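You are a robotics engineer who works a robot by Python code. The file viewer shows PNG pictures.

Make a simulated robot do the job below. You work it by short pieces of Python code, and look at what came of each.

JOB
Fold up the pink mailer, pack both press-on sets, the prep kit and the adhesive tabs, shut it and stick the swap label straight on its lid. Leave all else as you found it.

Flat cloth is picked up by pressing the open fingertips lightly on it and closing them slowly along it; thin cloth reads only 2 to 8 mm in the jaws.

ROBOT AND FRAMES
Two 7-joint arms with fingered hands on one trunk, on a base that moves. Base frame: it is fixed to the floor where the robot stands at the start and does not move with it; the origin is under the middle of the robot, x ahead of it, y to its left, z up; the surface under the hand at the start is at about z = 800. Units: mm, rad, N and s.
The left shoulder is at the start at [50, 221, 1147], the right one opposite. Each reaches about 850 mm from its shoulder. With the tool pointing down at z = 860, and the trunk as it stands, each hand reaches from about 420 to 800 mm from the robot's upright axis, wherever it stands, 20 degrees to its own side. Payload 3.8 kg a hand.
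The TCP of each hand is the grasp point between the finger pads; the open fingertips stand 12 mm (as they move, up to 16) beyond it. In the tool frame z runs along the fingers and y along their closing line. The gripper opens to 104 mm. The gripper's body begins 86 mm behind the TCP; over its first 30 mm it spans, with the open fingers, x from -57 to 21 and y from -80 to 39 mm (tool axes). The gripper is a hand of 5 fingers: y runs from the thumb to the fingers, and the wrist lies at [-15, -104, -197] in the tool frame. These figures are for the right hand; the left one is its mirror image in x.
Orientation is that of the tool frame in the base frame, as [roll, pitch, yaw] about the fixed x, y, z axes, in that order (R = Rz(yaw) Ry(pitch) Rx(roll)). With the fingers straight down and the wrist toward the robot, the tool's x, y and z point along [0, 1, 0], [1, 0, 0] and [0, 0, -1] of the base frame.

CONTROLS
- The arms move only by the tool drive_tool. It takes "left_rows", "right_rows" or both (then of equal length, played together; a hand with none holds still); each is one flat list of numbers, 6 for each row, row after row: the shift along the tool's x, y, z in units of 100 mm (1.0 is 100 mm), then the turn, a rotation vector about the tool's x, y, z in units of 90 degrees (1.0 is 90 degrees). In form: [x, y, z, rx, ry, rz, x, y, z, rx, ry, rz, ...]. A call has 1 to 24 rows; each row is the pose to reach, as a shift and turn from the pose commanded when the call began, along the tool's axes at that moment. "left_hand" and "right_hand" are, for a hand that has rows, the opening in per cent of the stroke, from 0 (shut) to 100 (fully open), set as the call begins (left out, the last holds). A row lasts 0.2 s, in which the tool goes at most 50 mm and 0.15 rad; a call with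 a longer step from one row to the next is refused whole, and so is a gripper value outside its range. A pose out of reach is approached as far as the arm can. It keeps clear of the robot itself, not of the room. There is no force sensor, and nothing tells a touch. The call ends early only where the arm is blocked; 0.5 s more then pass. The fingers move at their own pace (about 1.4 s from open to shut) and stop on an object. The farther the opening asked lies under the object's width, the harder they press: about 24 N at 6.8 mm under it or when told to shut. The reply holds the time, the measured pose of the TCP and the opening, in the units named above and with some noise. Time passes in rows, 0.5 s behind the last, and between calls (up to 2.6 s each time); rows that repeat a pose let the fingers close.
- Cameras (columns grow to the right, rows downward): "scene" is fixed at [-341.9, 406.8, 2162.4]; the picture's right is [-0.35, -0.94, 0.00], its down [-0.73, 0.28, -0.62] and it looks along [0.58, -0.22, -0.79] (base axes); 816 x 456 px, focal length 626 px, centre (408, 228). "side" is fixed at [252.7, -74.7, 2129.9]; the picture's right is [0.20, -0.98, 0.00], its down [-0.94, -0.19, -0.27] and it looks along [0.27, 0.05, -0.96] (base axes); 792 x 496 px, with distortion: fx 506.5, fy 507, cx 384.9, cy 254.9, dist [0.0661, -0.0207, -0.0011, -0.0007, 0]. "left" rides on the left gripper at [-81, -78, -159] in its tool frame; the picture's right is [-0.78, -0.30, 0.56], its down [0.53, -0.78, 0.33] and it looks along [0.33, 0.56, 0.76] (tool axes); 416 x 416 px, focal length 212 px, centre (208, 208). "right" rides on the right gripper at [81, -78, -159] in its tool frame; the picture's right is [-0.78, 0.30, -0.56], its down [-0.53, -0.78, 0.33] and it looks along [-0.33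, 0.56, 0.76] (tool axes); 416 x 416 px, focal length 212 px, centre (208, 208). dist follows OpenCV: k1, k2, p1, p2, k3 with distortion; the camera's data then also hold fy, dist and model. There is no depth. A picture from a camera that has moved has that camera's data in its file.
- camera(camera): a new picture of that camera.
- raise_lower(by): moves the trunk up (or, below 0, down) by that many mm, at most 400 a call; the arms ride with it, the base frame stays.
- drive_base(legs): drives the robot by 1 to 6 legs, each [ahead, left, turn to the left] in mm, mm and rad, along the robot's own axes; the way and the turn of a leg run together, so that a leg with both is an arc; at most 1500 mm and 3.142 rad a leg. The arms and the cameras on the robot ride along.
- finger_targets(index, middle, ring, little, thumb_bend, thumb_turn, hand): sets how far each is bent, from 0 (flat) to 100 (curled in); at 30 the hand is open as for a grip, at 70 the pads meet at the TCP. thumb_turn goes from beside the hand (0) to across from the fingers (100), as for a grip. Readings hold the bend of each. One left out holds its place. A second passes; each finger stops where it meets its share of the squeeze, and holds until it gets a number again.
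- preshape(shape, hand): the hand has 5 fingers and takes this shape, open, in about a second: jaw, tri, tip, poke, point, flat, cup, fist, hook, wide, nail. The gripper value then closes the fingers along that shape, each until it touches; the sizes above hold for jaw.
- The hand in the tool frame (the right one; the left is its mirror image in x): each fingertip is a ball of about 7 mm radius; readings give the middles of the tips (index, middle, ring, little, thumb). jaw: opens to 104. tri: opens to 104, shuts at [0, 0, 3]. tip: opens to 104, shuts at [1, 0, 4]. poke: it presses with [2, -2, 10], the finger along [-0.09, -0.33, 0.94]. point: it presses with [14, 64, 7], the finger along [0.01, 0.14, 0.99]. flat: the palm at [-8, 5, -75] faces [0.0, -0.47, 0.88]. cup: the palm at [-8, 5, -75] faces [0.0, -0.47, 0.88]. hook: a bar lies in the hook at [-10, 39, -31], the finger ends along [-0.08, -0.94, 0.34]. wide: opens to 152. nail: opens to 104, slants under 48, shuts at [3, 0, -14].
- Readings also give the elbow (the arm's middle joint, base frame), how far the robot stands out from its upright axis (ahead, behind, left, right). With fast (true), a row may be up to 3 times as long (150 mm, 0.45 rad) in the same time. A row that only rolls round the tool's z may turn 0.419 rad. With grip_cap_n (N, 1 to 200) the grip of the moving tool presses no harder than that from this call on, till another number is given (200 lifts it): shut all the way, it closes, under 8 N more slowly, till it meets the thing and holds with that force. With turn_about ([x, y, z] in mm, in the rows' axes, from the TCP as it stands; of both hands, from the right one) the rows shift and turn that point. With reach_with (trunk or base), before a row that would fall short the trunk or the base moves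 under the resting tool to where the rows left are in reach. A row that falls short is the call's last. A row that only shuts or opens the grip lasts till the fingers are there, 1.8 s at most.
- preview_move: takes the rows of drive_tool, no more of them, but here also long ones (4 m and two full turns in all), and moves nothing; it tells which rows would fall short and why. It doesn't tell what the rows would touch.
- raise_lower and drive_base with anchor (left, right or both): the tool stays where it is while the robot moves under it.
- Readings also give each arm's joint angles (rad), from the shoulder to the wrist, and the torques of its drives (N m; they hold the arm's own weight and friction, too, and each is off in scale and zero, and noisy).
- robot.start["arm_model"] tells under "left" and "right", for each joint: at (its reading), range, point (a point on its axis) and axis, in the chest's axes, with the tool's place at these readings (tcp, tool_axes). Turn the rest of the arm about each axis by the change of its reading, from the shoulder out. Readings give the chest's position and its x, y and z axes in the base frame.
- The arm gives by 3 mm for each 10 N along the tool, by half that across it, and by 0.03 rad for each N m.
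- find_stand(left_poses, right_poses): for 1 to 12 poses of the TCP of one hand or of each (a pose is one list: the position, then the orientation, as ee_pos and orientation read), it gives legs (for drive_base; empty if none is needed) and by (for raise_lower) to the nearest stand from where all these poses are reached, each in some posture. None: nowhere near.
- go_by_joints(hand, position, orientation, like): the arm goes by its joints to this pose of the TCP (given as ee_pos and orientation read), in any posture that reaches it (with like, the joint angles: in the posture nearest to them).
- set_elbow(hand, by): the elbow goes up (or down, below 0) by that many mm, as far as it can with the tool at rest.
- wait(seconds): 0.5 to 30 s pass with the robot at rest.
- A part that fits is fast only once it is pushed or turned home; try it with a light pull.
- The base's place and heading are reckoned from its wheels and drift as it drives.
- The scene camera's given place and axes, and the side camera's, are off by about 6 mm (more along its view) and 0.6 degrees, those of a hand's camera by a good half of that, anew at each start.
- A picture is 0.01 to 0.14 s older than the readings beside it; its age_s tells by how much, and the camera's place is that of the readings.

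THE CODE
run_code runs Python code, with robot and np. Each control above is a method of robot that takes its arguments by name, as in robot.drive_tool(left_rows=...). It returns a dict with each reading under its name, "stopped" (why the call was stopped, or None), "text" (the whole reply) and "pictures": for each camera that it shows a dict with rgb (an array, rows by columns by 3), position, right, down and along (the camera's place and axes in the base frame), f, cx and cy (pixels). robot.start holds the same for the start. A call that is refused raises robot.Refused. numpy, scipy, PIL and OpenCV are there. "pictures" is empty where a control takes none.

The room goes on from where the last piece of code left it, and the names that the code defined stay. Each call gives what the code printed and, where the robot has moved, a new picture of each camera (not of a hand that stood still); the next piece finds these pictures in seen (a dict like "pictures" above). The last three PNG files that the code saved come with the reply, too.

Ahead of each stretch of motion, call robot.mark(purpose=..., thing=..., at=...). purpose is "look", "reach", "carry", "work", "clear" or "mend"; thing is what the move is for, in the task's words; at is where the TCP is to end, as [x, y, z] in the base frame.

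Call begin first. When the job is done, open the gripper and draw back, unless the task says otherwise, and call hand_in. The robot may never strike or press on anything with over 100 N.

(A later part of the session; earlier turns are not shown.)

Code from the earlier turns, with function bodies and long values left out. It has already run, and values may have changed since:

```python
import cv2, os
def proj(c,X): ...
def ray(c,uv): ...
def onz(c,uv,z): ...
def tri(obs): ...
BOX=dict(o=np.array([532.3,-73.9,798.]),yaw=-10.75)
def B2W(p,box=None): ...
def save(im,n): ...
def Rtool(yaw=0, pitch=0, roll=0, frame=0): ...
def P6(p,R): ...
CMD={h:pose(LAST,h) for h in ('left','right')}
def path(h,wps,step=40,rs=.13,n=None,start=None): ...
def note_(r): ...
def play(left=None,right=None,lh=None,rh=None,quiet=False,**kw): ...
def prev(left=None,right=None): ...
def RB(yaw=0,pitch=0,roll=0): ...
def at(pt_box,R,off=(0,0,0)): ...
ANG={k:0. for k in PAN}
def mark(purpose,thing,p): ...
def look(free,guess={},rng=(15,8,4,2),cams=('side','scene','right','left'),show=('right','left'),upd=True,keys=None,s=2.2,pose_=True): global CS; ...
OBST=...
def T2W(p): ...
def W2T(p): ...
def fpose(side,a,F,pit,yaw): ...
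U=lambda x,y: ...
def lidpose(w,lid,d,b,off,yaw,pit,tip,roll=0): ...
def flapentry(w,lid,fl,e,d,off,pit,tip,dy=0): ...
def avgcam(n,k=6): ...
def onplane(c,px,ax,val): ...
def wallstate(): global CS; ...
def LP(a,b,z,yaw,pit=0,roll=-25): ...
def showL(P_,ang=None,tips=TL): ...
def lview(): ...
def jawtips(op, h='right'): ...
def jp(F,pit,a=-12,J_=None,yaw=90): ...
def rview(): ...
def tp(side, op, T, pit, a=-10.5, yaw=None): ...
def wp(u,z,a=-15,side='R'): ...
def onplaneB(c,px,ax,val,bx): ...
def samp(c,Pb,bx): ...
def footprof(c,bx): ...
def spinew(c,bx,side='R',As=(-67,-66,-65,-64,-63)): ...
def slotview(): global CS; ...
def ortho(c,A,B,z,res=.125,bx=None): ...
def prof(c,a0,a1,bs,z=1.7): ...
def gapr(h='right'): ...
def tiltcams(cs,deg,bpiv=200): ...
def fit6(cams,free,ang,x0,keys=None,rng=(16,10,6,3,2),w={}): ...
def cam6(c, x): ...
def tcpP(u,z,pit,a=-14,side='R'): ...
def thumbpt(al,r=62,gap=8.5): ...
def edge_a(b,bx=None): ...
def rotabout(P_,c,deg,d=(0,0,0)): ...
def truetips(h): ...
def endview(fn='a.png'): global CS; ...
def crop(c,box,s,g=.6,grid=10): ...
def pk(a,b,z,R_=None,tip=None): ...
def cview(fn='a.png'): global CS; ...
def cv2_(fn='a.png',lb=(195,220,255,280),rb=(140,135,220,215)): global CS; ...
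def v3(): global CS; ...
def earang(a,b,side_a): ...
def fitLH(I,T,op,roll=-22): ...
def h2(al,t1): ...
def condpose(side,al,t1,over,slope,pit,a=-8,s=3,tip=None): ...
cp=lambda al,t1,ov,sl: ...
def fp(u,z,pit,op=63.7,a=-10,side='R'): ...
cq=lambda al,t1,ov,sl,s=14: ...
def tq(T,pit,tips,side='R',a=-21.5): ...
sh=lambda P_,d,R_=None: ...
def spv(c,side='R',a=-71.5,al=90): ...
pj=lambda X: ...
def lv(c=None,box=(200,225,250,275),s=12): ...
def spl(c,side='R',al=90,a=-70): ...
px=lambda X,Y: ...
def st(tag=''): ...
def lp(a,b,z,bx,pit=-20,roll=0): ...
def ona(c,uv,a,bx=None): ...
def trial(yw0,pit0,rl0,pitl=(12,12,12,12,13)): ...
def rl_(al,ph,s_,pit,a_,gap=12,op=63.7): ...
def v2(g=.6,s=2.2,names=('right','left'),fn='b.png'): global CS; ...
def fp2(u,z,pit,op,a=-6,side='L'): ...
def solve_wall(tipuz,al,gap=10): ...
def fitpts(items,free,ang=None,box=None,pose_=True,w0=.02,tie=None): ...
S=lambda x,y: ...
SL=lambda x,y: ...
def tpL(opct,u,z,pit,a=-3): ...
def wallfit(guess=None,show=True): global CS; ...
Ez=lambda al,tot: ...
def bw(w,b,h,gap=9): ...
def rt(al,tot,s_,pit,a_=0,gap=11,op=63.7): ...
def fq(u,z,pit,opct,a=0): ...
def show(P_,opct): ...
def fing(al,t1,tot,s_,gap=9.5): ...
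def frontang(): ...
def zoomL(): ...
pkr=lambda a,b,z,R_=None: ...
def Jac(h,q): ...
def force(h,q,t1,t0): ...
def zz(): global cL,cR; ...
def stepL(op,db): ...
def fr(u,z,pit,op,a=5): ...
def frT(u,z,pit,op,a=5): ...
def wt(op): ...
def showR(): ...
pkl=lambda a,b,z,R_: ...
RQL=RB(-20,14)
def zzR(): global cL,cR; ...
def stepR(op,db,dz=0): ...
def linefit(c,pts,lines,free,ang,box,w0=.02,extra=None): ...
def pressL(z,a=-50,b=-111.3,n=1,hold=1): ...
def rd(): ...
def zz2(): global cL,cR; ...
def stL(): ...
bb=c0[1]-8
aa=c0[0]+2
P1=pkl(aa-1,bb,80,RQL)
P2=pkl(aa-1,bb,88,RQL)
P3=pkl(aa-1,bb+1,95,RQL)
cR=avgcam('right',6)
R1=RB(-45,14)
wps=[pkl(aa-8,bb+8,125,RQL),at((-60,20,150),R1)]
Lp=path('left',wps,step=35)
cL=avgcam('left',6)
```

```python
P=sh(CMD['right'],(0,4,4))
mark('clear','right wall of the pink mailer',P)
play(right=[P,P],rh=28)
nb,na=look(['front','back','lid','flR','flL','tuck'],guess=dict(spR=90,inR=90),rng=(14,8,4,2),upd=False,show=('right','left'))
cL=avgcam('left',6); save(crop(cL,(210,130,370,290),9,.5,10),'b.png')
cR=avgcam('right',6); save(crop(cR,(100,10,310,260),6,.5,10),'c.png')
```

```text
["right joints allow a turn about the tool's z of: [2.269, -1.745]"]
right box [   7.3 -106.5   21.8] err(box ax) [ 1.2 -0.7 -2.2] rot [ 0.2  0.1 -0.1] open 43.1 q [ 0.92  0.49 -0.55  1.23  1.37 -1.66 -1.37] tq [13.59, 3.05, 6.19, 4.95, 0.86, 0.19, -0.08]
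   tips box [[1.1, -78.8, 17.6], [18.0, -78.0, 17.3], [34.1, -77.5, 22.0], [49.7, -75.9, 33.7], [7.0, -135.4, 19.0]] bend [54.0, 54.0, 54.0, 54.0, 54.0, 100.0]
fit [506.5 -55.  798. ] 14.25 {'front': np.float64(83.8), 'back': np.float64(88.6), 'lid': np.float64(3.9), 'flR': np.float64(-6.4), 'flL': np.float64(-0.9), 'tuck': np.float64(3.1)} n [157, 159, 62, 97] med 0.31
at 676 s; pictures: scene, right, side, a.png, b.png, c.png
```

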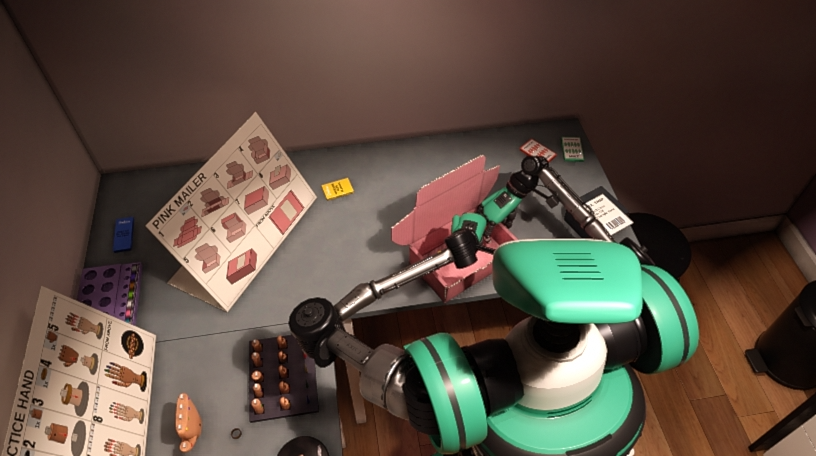

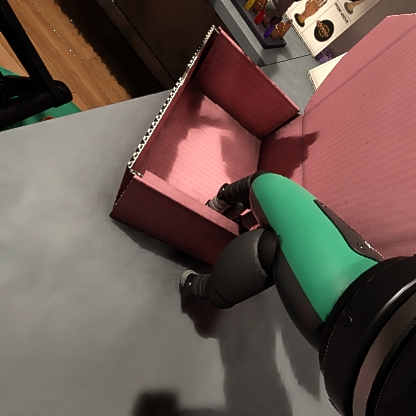

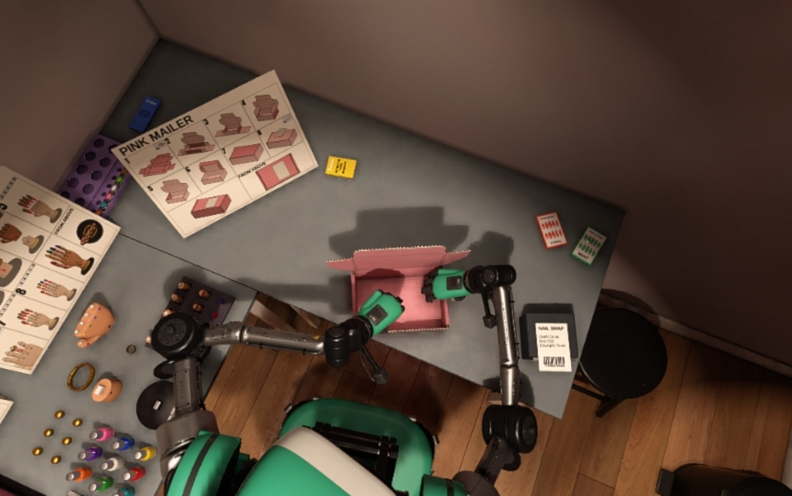

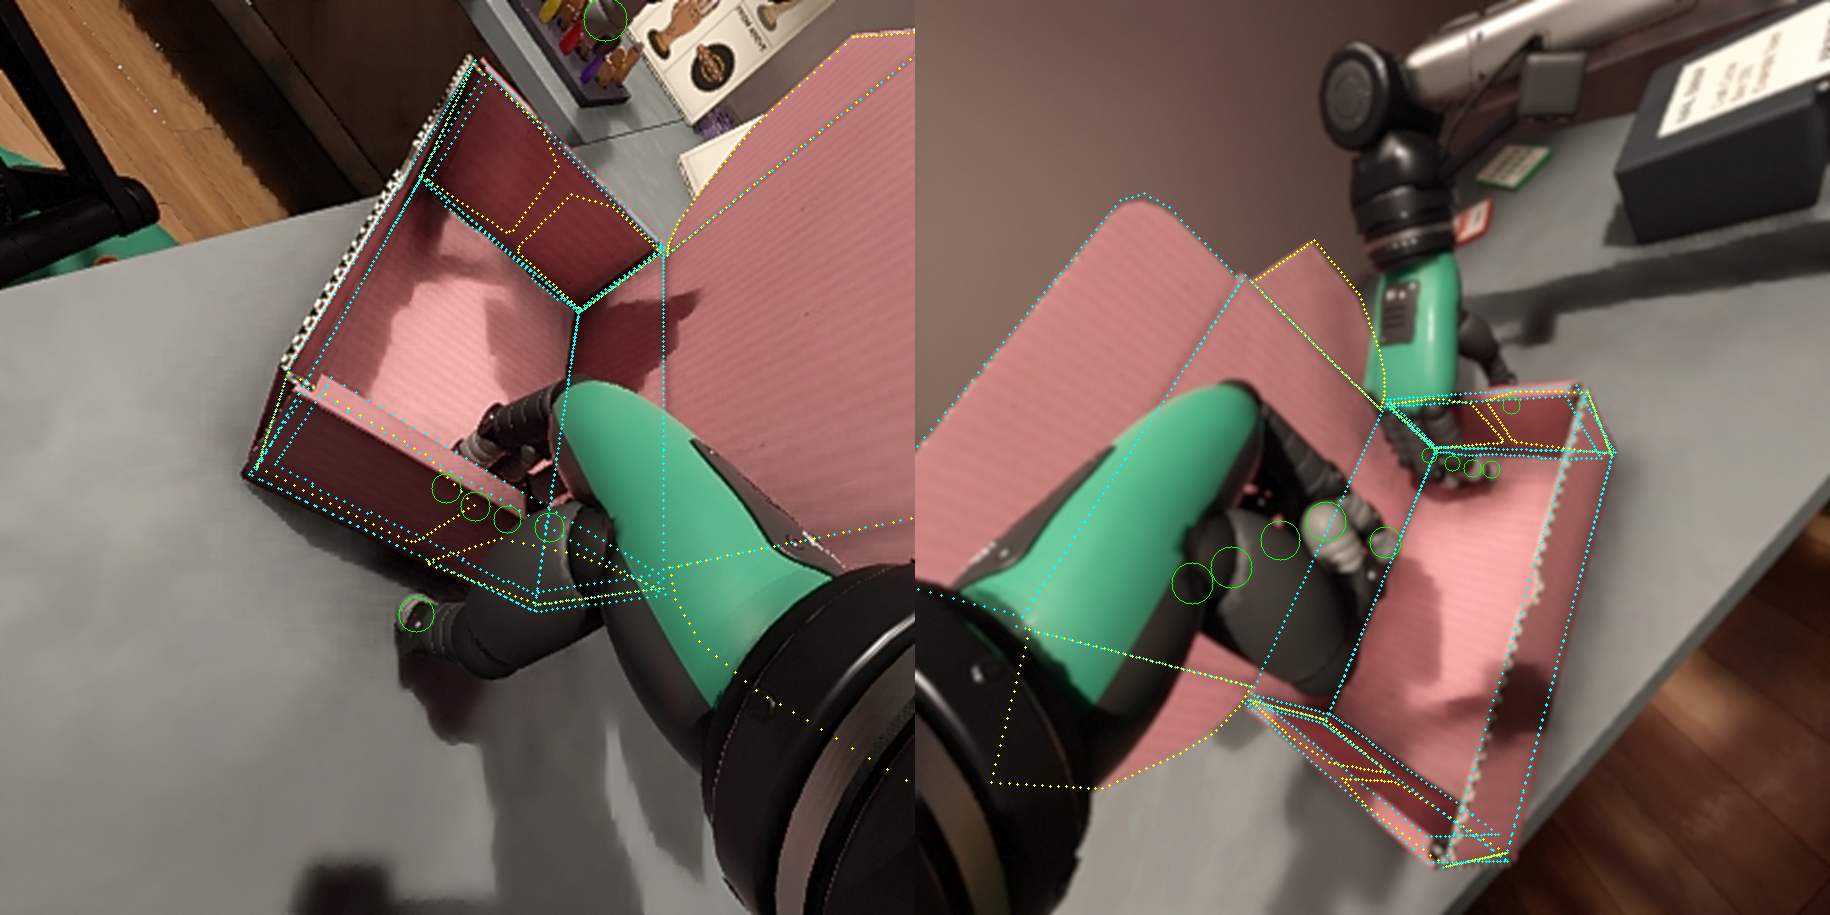

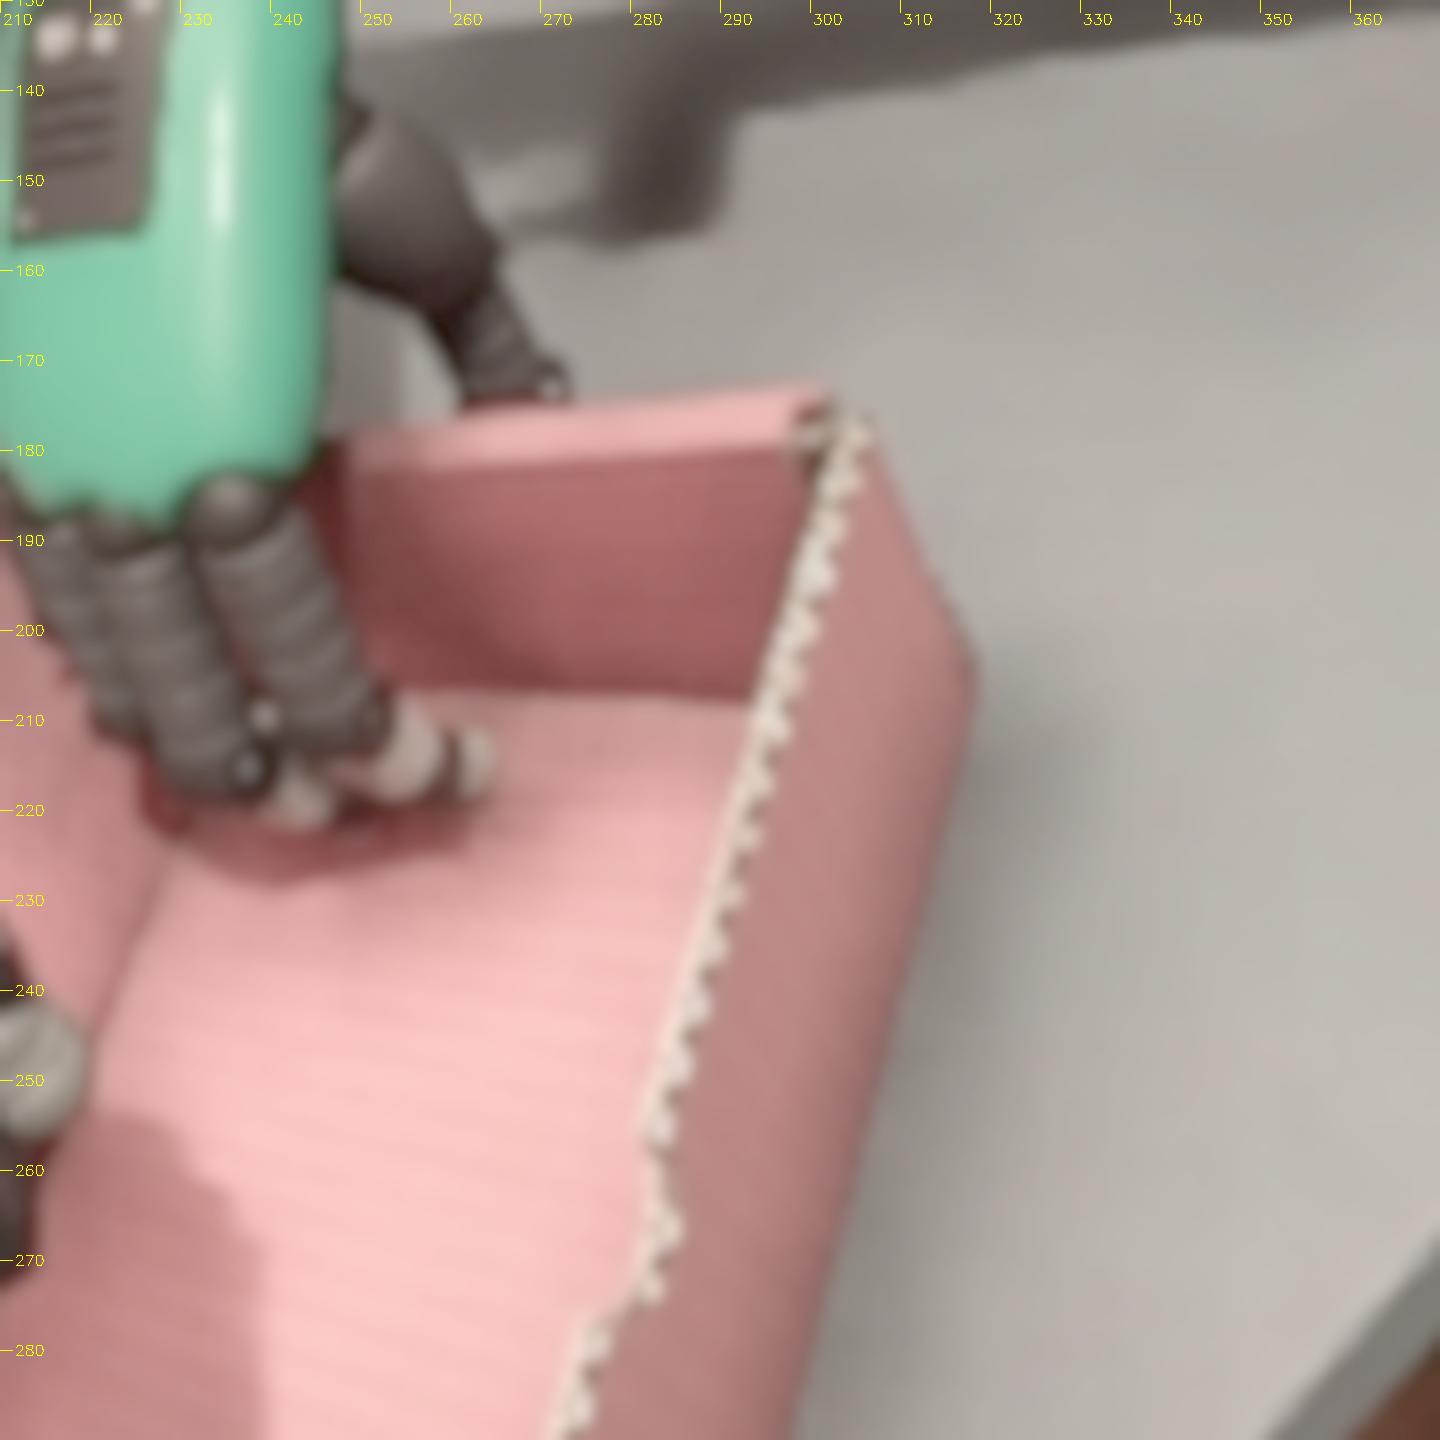

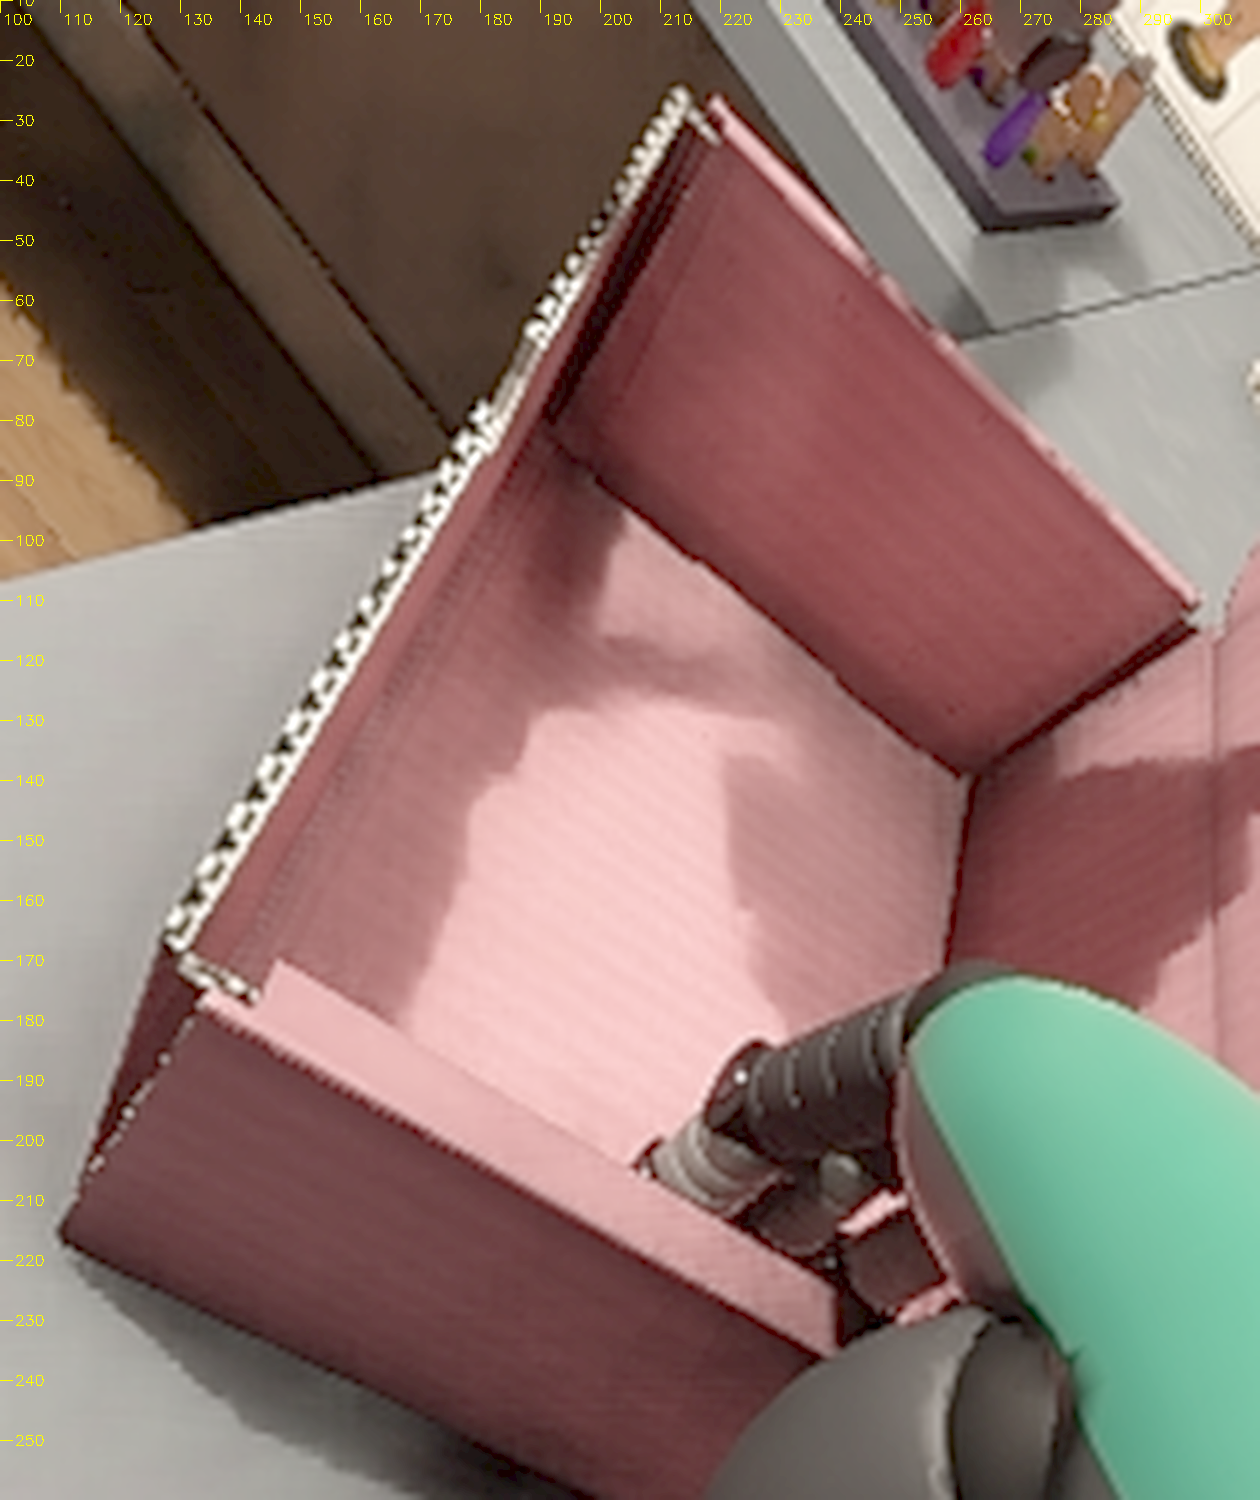

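```python
BOX.update(nb); ANG.update(na); ANG.update(spR=90,inR=90,outR=90)
print(W2T(BOX['o']),[W2T(B2W(np.array([a,b,0]))).round(0) for a in(-74,74) for b in(-118,118)])
print(OBST)
cS=avgcam('side',8); cC=avgcam('scene',8)
save(np.hstack([crop(cS,(525,200,615,275),10,.7,10),crop(cC,(510,120,600,195),10,.7,10)]),'a.png')
```

```text
[-28.87207324  13.79438446   0.        ] [array([ -46., -124.,    0.]), array([-146.,   89.,    0.]), array([ 88., -62.,   0.]), array([-12., 152.,   0.])]
{'stand': (array([ 487., -446.,  835.]), 11.5, array([56., 64., 39.])), 'label': (array([ 460., -450.,  868.]), 12, array([60., 42.,  6.])), 'display': (array([352.49063765, 464.08010485, 819.        ]), -10.75, array([100.,  78.,  23.])), 'sidetable': (array([ 32.2333303 , 723.36615748, 813.        ]), -10.75, array([500., 315.,   0.])), 'palm': (array([292.33353461, 699.43116806, 840.        ]), -10.75, array([60., 45., 45.])), 'wristpiece': (array([148.07697075, 609.76487682, 828.        ]), -10.75, array([35., 35., 32.])), 'bottles': (array([-64.01850076, 538.06752009, 836.        ]), -10.75, array([120.,  85.,  40.])), 'disc': (array([137.63298186, 474.33621259, 808.        ]), -10.75, array([58., 58., 14.])), 'table': (array([735.78705795, 156.18263135, 783.        ]), -10.75, array([300., 736.,  15.])), 'card': (array([763., 449., 931.]), -47.1, array([211.,  75., 133.]))}
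at 676 s; pictures: a.png
```

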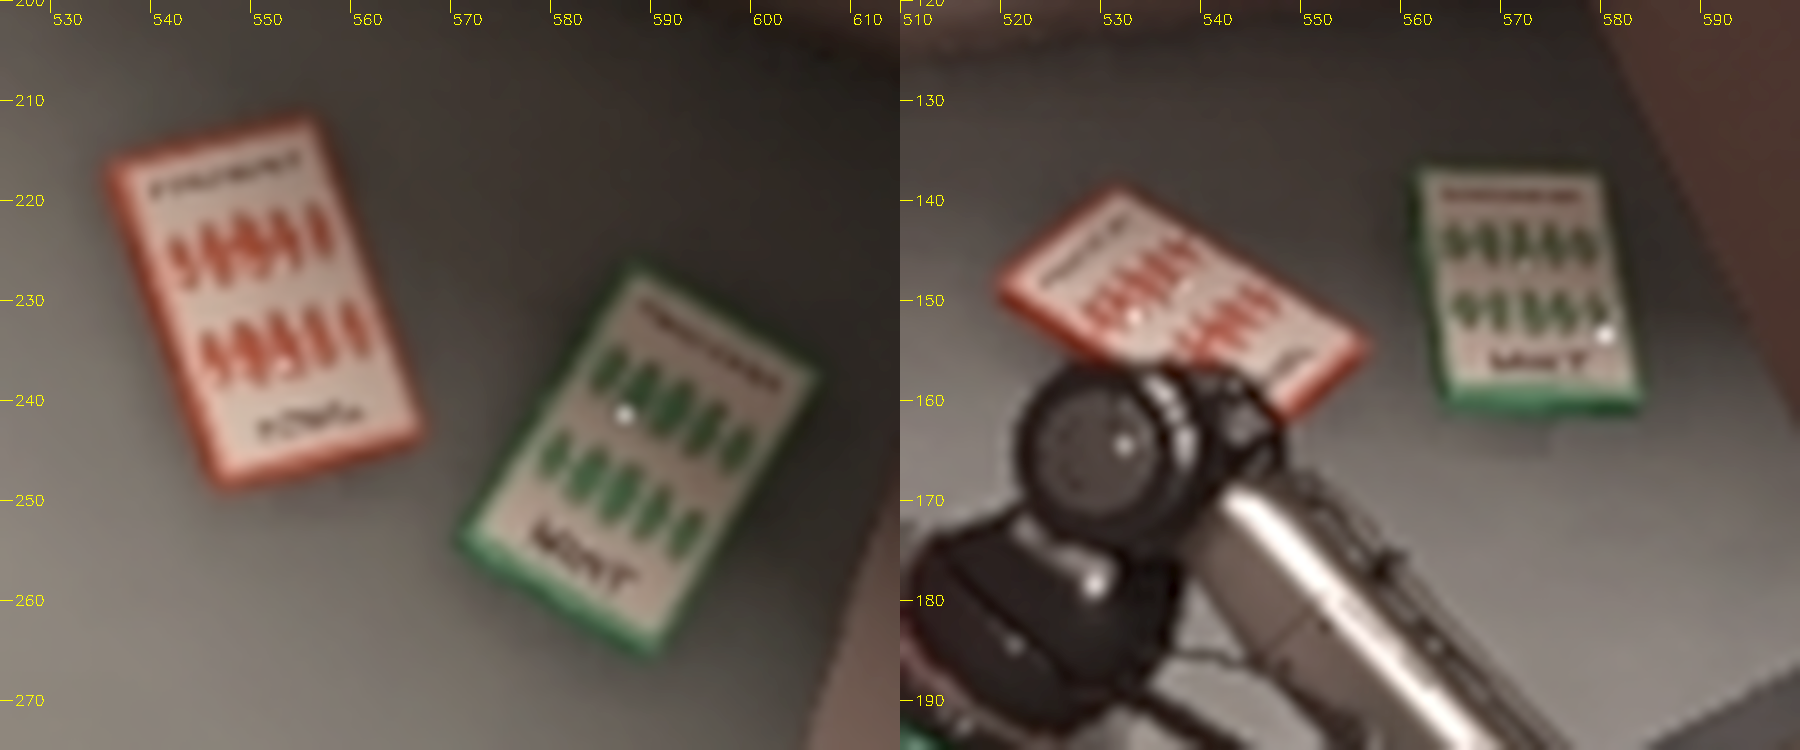

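```python
def rect(c,uvs,z):
    Q=np.array([np.ravel(onz(c,np.array(u,float),z)) for u in uvs]); ctr=Q.mean(0)
    e1=((Q[0]-Q[3])+(Q[1]-Q[2]))/2; e2=((Q[0]-Q[1])+(Q[3]-Q[2]))/2
    print(ctr.round(1),'long',np.linalg.norm(e1).round(1),np.degrees(np.arctan2(e1[1],e1[0])).round(1),'short',np.linalg.norm(e2).round(1),np.degrees(np.arctan2(e2[1],e2[0])).round(1)); return ctr,np.degrees(np.arctan2(e1[1],e1[0]))
co=rect(cS,[(536.3,215.8),(556.3,211.5),(567.8,243.3),(547.8,248)],810)
mi=rect(cS,[(588.5,226.5),(607.3,237.3),(590.7,264),(571.5,253)],810)
rect(cC,[(561.8,136.5),(580.3,137),(584.3,159.3),(564.5,158.7)],810)
rect(cC,[(519.7,147.8),(531.8,138.3),(557.3,154),(545,163.8)],810)
print(robot.start['arm_model'])
```

```text
[ 788.6 -430.1  810. ] long 95.3 25.4 short 56.7 114.5
[ 763.7 -533.3  810. ] long 91.9 -23.7 short 56.4 68.2
[ 761.5 -532.3  810. ] long 95.0 -23.7 short 57.5 66.9
[ 786.4 -428.9  810. ] long 95.6 24.7 short 58.4 113.6
{'left': {'at': [1.83277, 0.2412, -1.39469, 1.43396, -2.07956, 1.53764, -1.98601], 'range': [[-1.15192, 2.96706], [-0.40143, 2.56563], [-2.56563, 2.56563], [0.03491, 2.51327], [-2.86234, 2.86234], [-2.00713, 2.00713], [-3.00197, 3.00197]], 'point': [[39.7, 152.2, 0.2], [39.7, 221.2, 0.2], [121.9, 242.1, 22.3], [319.0, 262.7, 80.5], [378.1, 177.6, 114.5], [446.7, -26.4, 173.0], [485.7, -26.4, 134.2]], 'axis': [[0.0, -1.0, 0.0001], [-0.2593, 0.0001, 0.9658], [-0.9379, -0.2388, -0.2517], [0.2957, -0.1702, -0.94], [-0.308, 0.9145, -0.2624], [0.6457, 0.4035, 0.6482], [-0.7085, 0.0001, 0.7057]], 'slides': [False, False, False, False, False, False, False], 'tcp': [578.0, -41.4, -7.5], 'tool_axes': [[0.0001, 1.0, -0.0001], [0.99, -0.0001, 0.1411], [0.1411, -0.0001, -0.99]]}, 'right': {'at': [0.96185, 2.36492, -0.6648, 2.43561, 1.91847, -0.76428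, 0.36634], 'range': [[-1.15192, 2.96706], [-0.40143, 2.56563], [-2.56563, 2.56563], [0.03491, 2.51327], [-2.86234, 2.86234], [-2.00713, 2.00713], [-3.00197, 3.00197]], 'point': [[39.7, -152.0, 0.2], [39.7, -221.0, 0.3], [-11.5, -282.4, 36.0], [-107.3, -438.7, 131.2], [1.1, -436.0, 142.5], [216.8, -380.7, 130.9], [255.8, -380.7, 92.1]], 'axis': [[0.0, -1.0, 0.0001], [-0.5718, -0.0001, -0.8204], [-0.5851, -0.7009, 0.4079], [-0.0998, 0.5614, 0.8215], [0.9674, 0.2479, -0.0519], [0.2529, -0.9336, 0.254], [0.7084, -0.0001, -0.7058]], 'slides': [False, False, False, False, False, False, False], 'tcp': [348.1, -365.8, -49.6], 'tool_axes': [[0.0, 1.0, -0.0002], [0.99, 0.0, 0.141], [0.141, -0.0002, -0.99]]}}
at 676 s; pictures: none, as the robot has not moved
```

```python
CO=np.array([787.5,-429.5,812.]); MI=np.array([762.5,-532.8,812.])
def Rg(yaw,tilt=0,pitch=0): return Rtool(yaw,pitch,tilt)
for name,p,yaws in (('coral',CO,(115,-65,25)),('mint',MI,(66.5,-113,-23.7))):
    for y in yaws:
        for tilt in (0,):
            r=robot.find_stand(right_poses=[P6(p,Rg(y,tilt))]); print(name,y,tilt,r['text'][:200])
r=robot.find_stand(right_poses=[P6(CO,Rg(115)),P6(MI,Rg(66.5)),P6(np.array([535,-110,815.]),Rg(80))]); print(r['text'])
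r=robot.find_stand(right_poses=[P6(CO,Rg(25)),P6(MI,Rg(-23.7)),P6(np.array([535,-110,815.]),Rg(-10))]); print(r['text'])
t=prev(None,[(CO+[0,0,150],Rg(115)),(CO,Rg(115))])
t=prev(None,[(CO+[0,0,150],Rg(25)),(CO,Rg(25))])
t=prev(None,[(MI+[0,0,150],Rg(66.5)),(MI,Rg(66.5))])
```

```text
coral 115 0 legs: [[225.0, -150.0, 0.0], [0.0, 0.0, 0.262]]
by: -100.0
coral -65 0 legs: [[150.0, -75.0, 0.0]]
by: -100.0
coral 25 0 legs: [[150.0, -75.0, 0.0]]
by: -100.0
mint 66.5 0 legs: [[225.0, -150.0, 0.0]]
by: -100.0
mint -113 0 legs: [[225.0, -75.0, 0.0]]
by: -100.0
mint -23.7 0 legs: [[150.0, -75.0, 0.0]]
by: -100.0
legs: [[150.0, -150.0, 0.0], [0.0, 0.0, 0.262]]
by: -100.0
legs: [[150.0, -75.0, 0.0]]
by: -100.0
right hand would fall short: row 1, 2 (row 1: the arm is stretched; short by 269.0 mm and 0.175 rad; no clear posture reaches the last pose from here; it does with the base 300.0 mm ahead and 0.0 to the left and the trunk moved by -150.0; with reach_with the robot looks for a place from which the rows are in reach)
right hand would fall short: row 1, 2 (row 1: the arm is stretched; short by 166.0 mm and 0.559 rad; no clear posture reaches the last pose from here; it does with the base 100.0 mm ahead and 0.0 to the left and the trunk moved by -150.0; with reach_with the robot looks for a place from which the rows are in reach)
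right hand would fall short: row 1, 2 (row 1: the arm is stretched; short by 272.0 mm and 0.367 rad; no clear posture reaches the last pose from here; it does with the base 141.0 mm ahead and -141.0 to the left and the trunk moved by -150.0; with reach_with the robot looks for a place from which the rows are in reach)
at 676 s; pictures: scene, side
```

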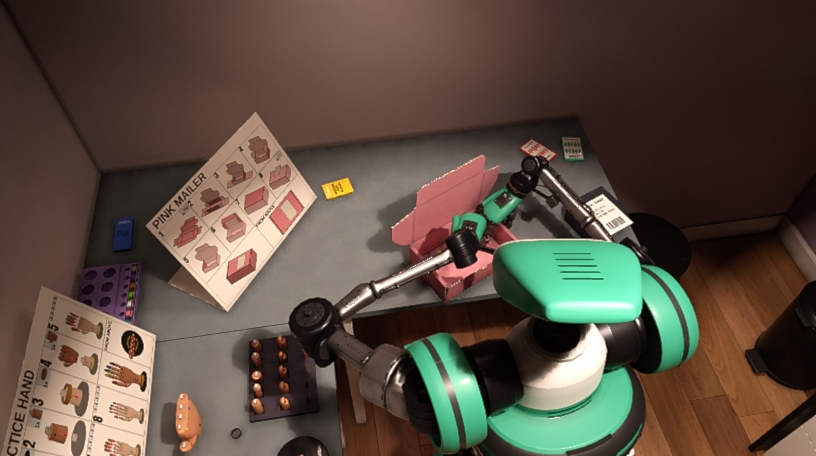

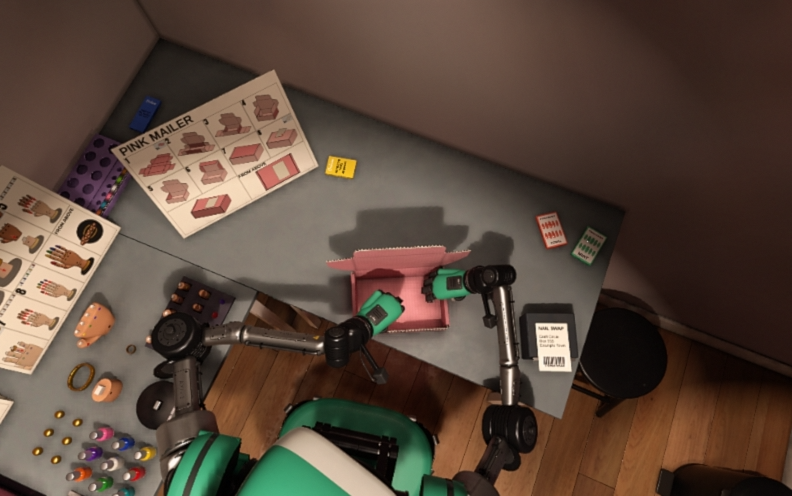

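```python
def gridover(c,box,s,zs,g=.55,fr_=T2W,A=np.arange(-800,501,100),B=np.arange(-700,1001,100)):
    im=crop(c,box,s,g,20); x0,y0=box[:2]
    for z,col in zs:
        for a in A:
            for b in B:
                P_=fr_(np.array([a,b,0.])); P_[2]=z
                if (P_-c['position'])@c['along']<50: continue
                u=(proj(c,P_[None])[0]-[x0,y0])*s
                if 0<u[0]<im.shape[1] and 0<u[1]<im.shape[0]:
                    cv2.circle(im,(int(u[0]),int(u[1])),3,col,-1); cv2.putText(im,f'{a//100},{b//100}',(int(u[0])+3,int(u[1])-3),0,.4,col,1)
    return im
save(gridover(cS,(200,270,680,496),4,[(0,(0,255,255))]),'a.png')
save(crop(cC,(290,230,700,456),4,.5,20),'b.png')
save(crop(cR,(0,0,260,130),7,.45,20),'c.png')
```

```text
at 676 s; pictures: a.png, b.png, c.png
```

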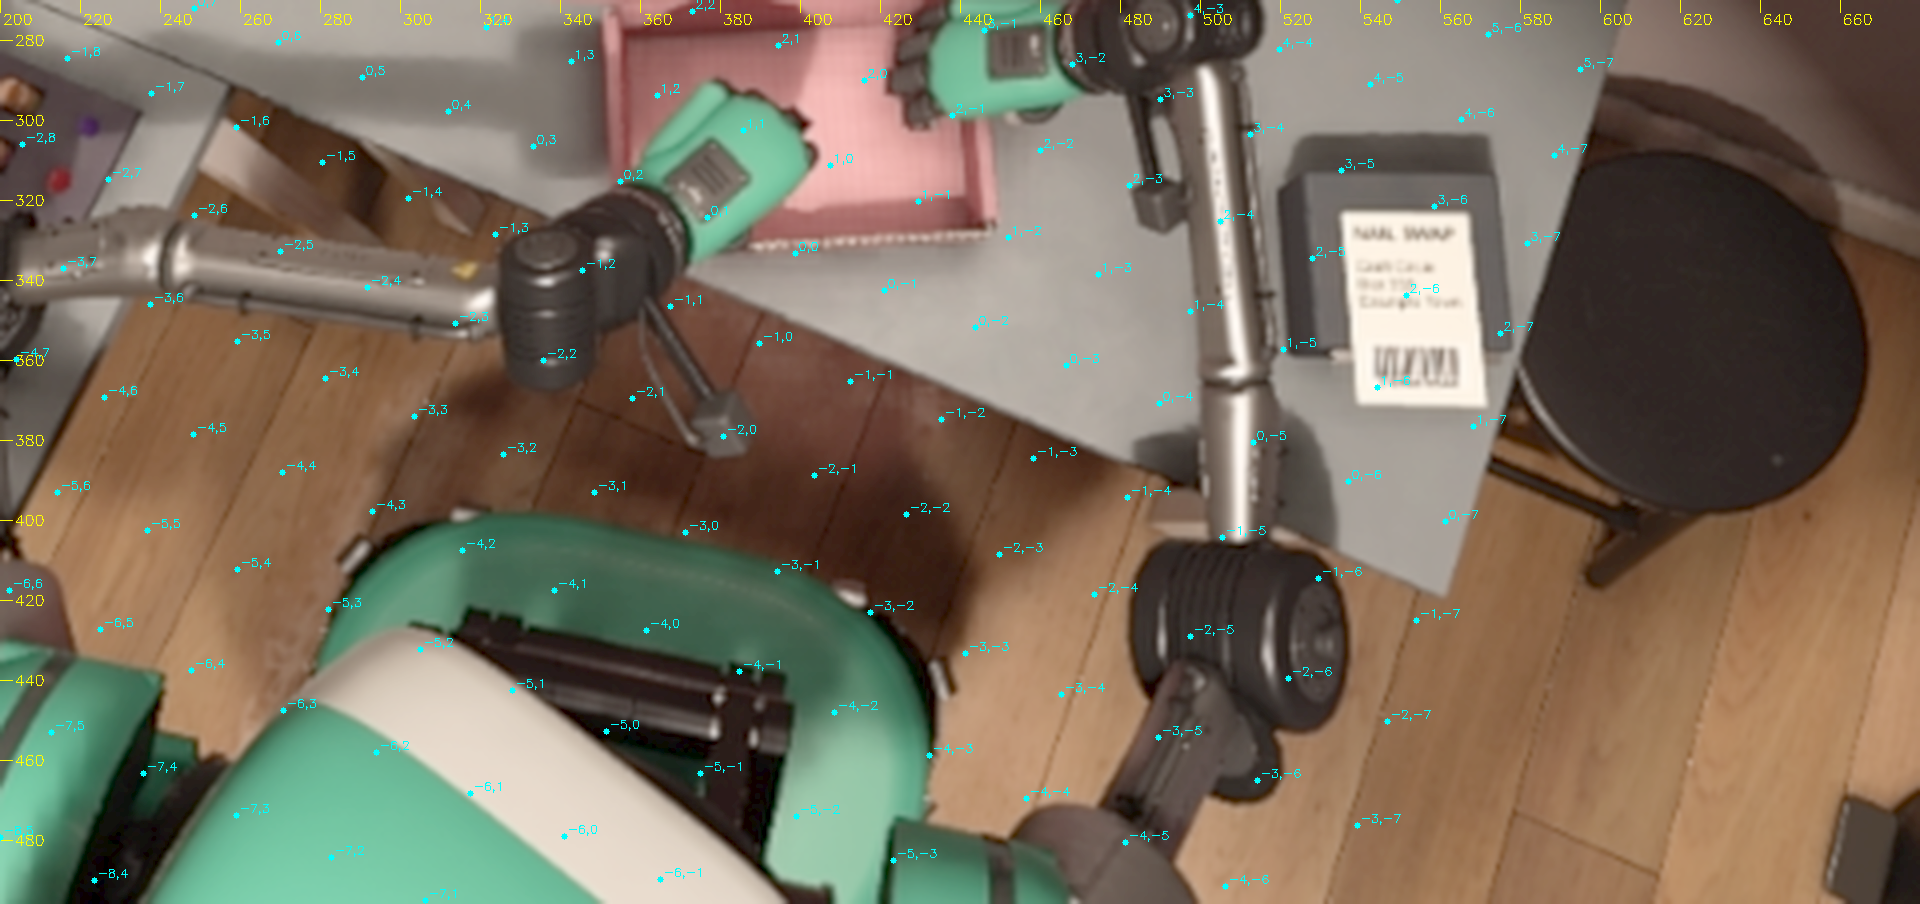

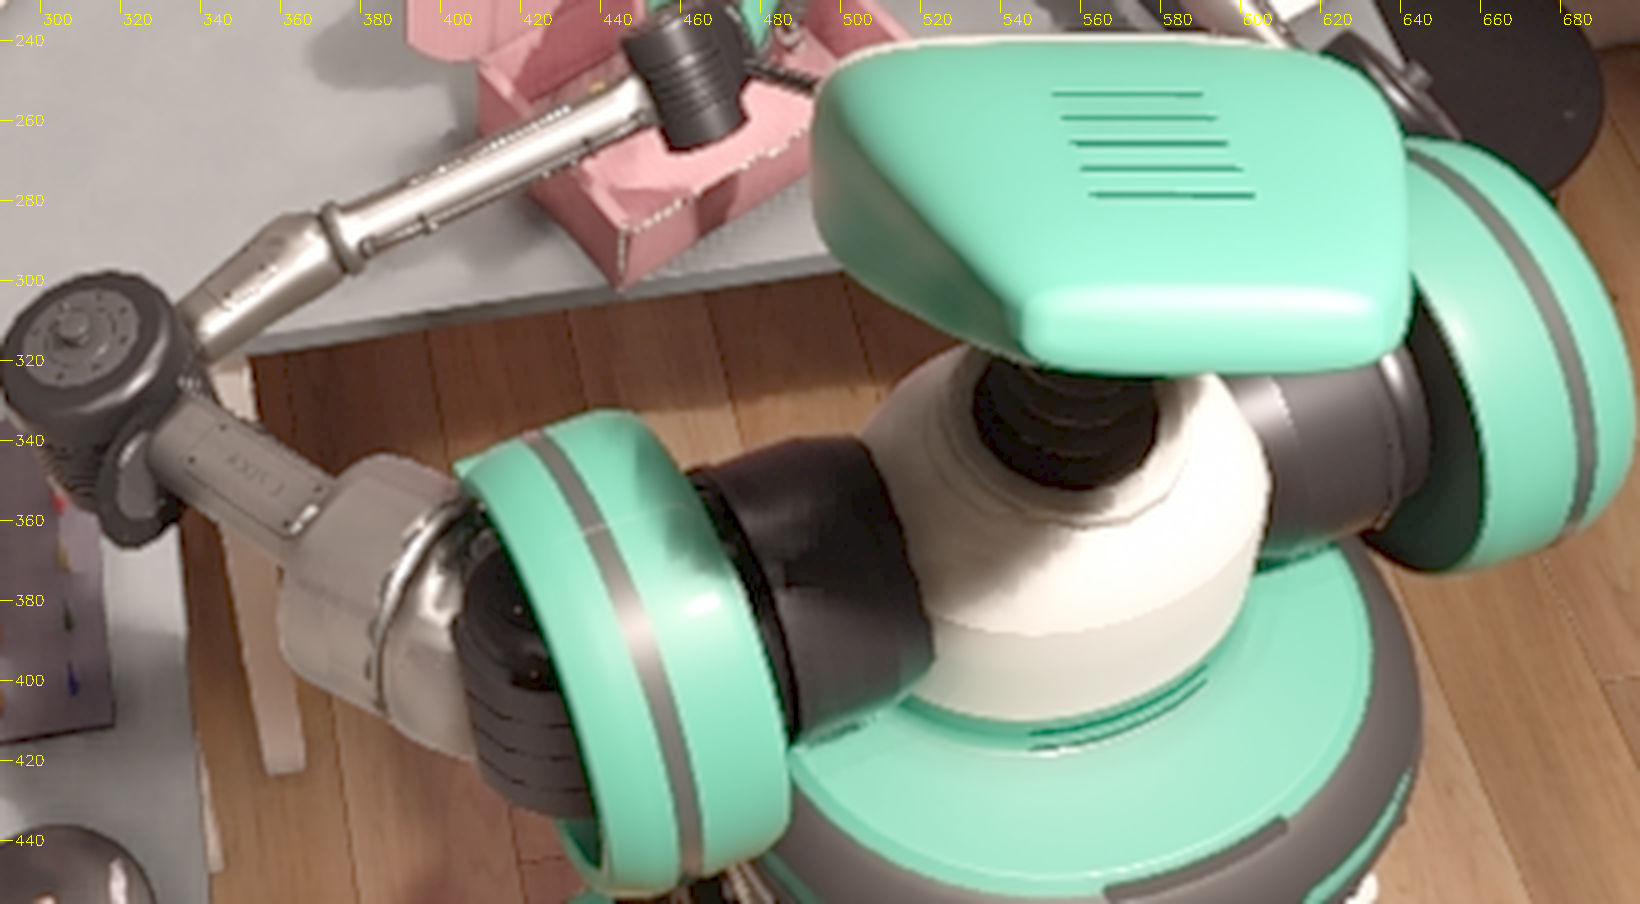

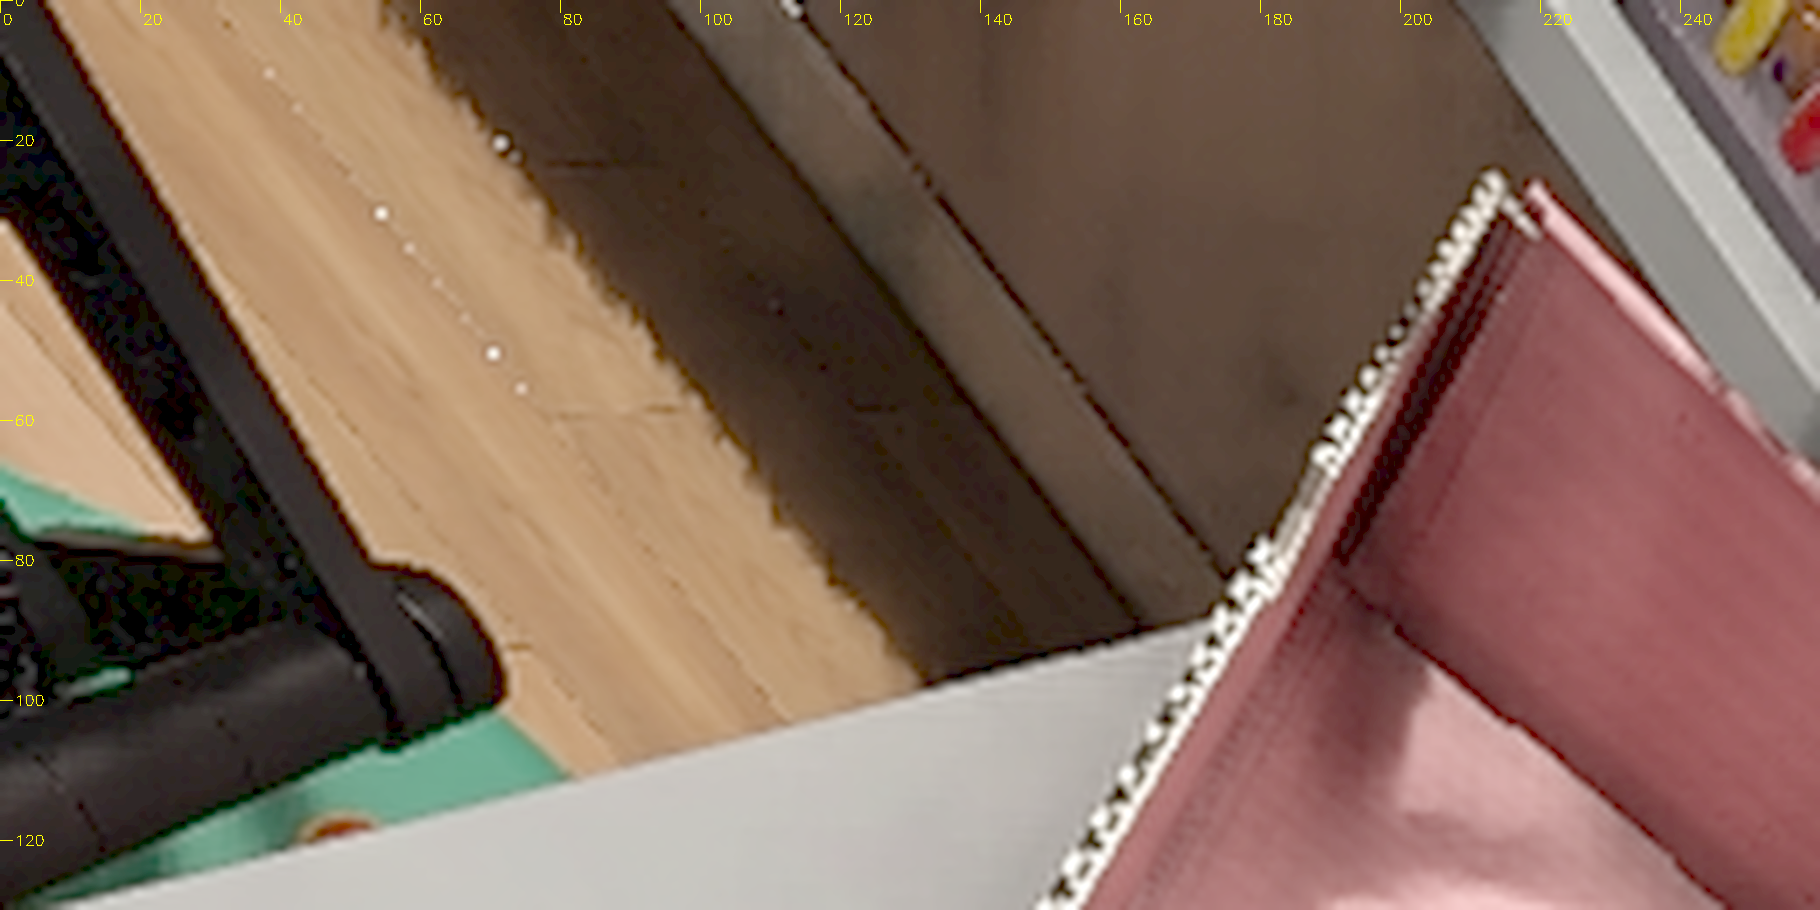

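```python
cR=avgcam('right',3)
print('knee L end',tri([(cS,(316,430)),(cR,(62,93))]))
for uv in [(330,398),(365,403),(400,412),(425,432),(433,455),(300,405),(280,435),(438,440),(288,409),(316,398),(412,418)]:
    print(uv,[np.ravel(onz(cS,np.array(uv,float),z)).round(0)[:2].tolist() for z in (50,250)])
print([l for l in robot.start['text'].split('\n') if l.startswith(('stands','chest','trunk'))])
# link edge in right camera: two points
for uv in [(53,82),(10,5)]:
    d=np.ravel(ray(cR,np.array(uv,float))); 
    for y in (140,):
        t=(y-cR['position'][1])/d[1]; print(uv,(cR['position']+t*d).round(0))
```

```text
knee L end (array([127.01891294, 121.96931222, 448.08135254]), [array([0.3, 0.6]), array([0.9, 0.2])])
(330, 398) [[224.0, 144.0], [227.0, 123.0]]
(365, 403) [[233.0, 5.0], [235.0, -2.0]]
(400, 412) [[227.0, -136.0], [230.0, -130.0]]
(425, 432) [[175.0, -245.0], [183.0, -228.0]]
(433, 455) [[101.0, -289.0], [115.0, -268.0]]
(300, 405) [[176.0, 253.0], [183.0, 222.0]]
(280, 435) [[55.0, 301.0], [74.0, 265.0]]
(438, 440) [[157.0, -299.0], [166.0, -277.0]]
(288, 409) [[153.0, 295.0], [162.0, 260.0]]
(316, 398) [[214.0, 198.0], [217.0, 172.0]]
(412, 418) [[215.0, -186.0], [219.0, -175.0]]
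['trunk travel left (down, up): [-225.0, 231.0]', 'stands out: [659.0, 316.0, 331.0, 513.0]', 'chest position: [11.5, -0.7, 1151.6]', 'chest axes: [[0.99, 0.0, -0.141], [0.0, 1.0, 0.0001], [0.141, -0.0001, 0.99]]']
(53, 82) [ 80. 140. 431.]
(10, 5) [-28. 140. 538.]
at 676 s; pictures: none, as the robot has not moved
```

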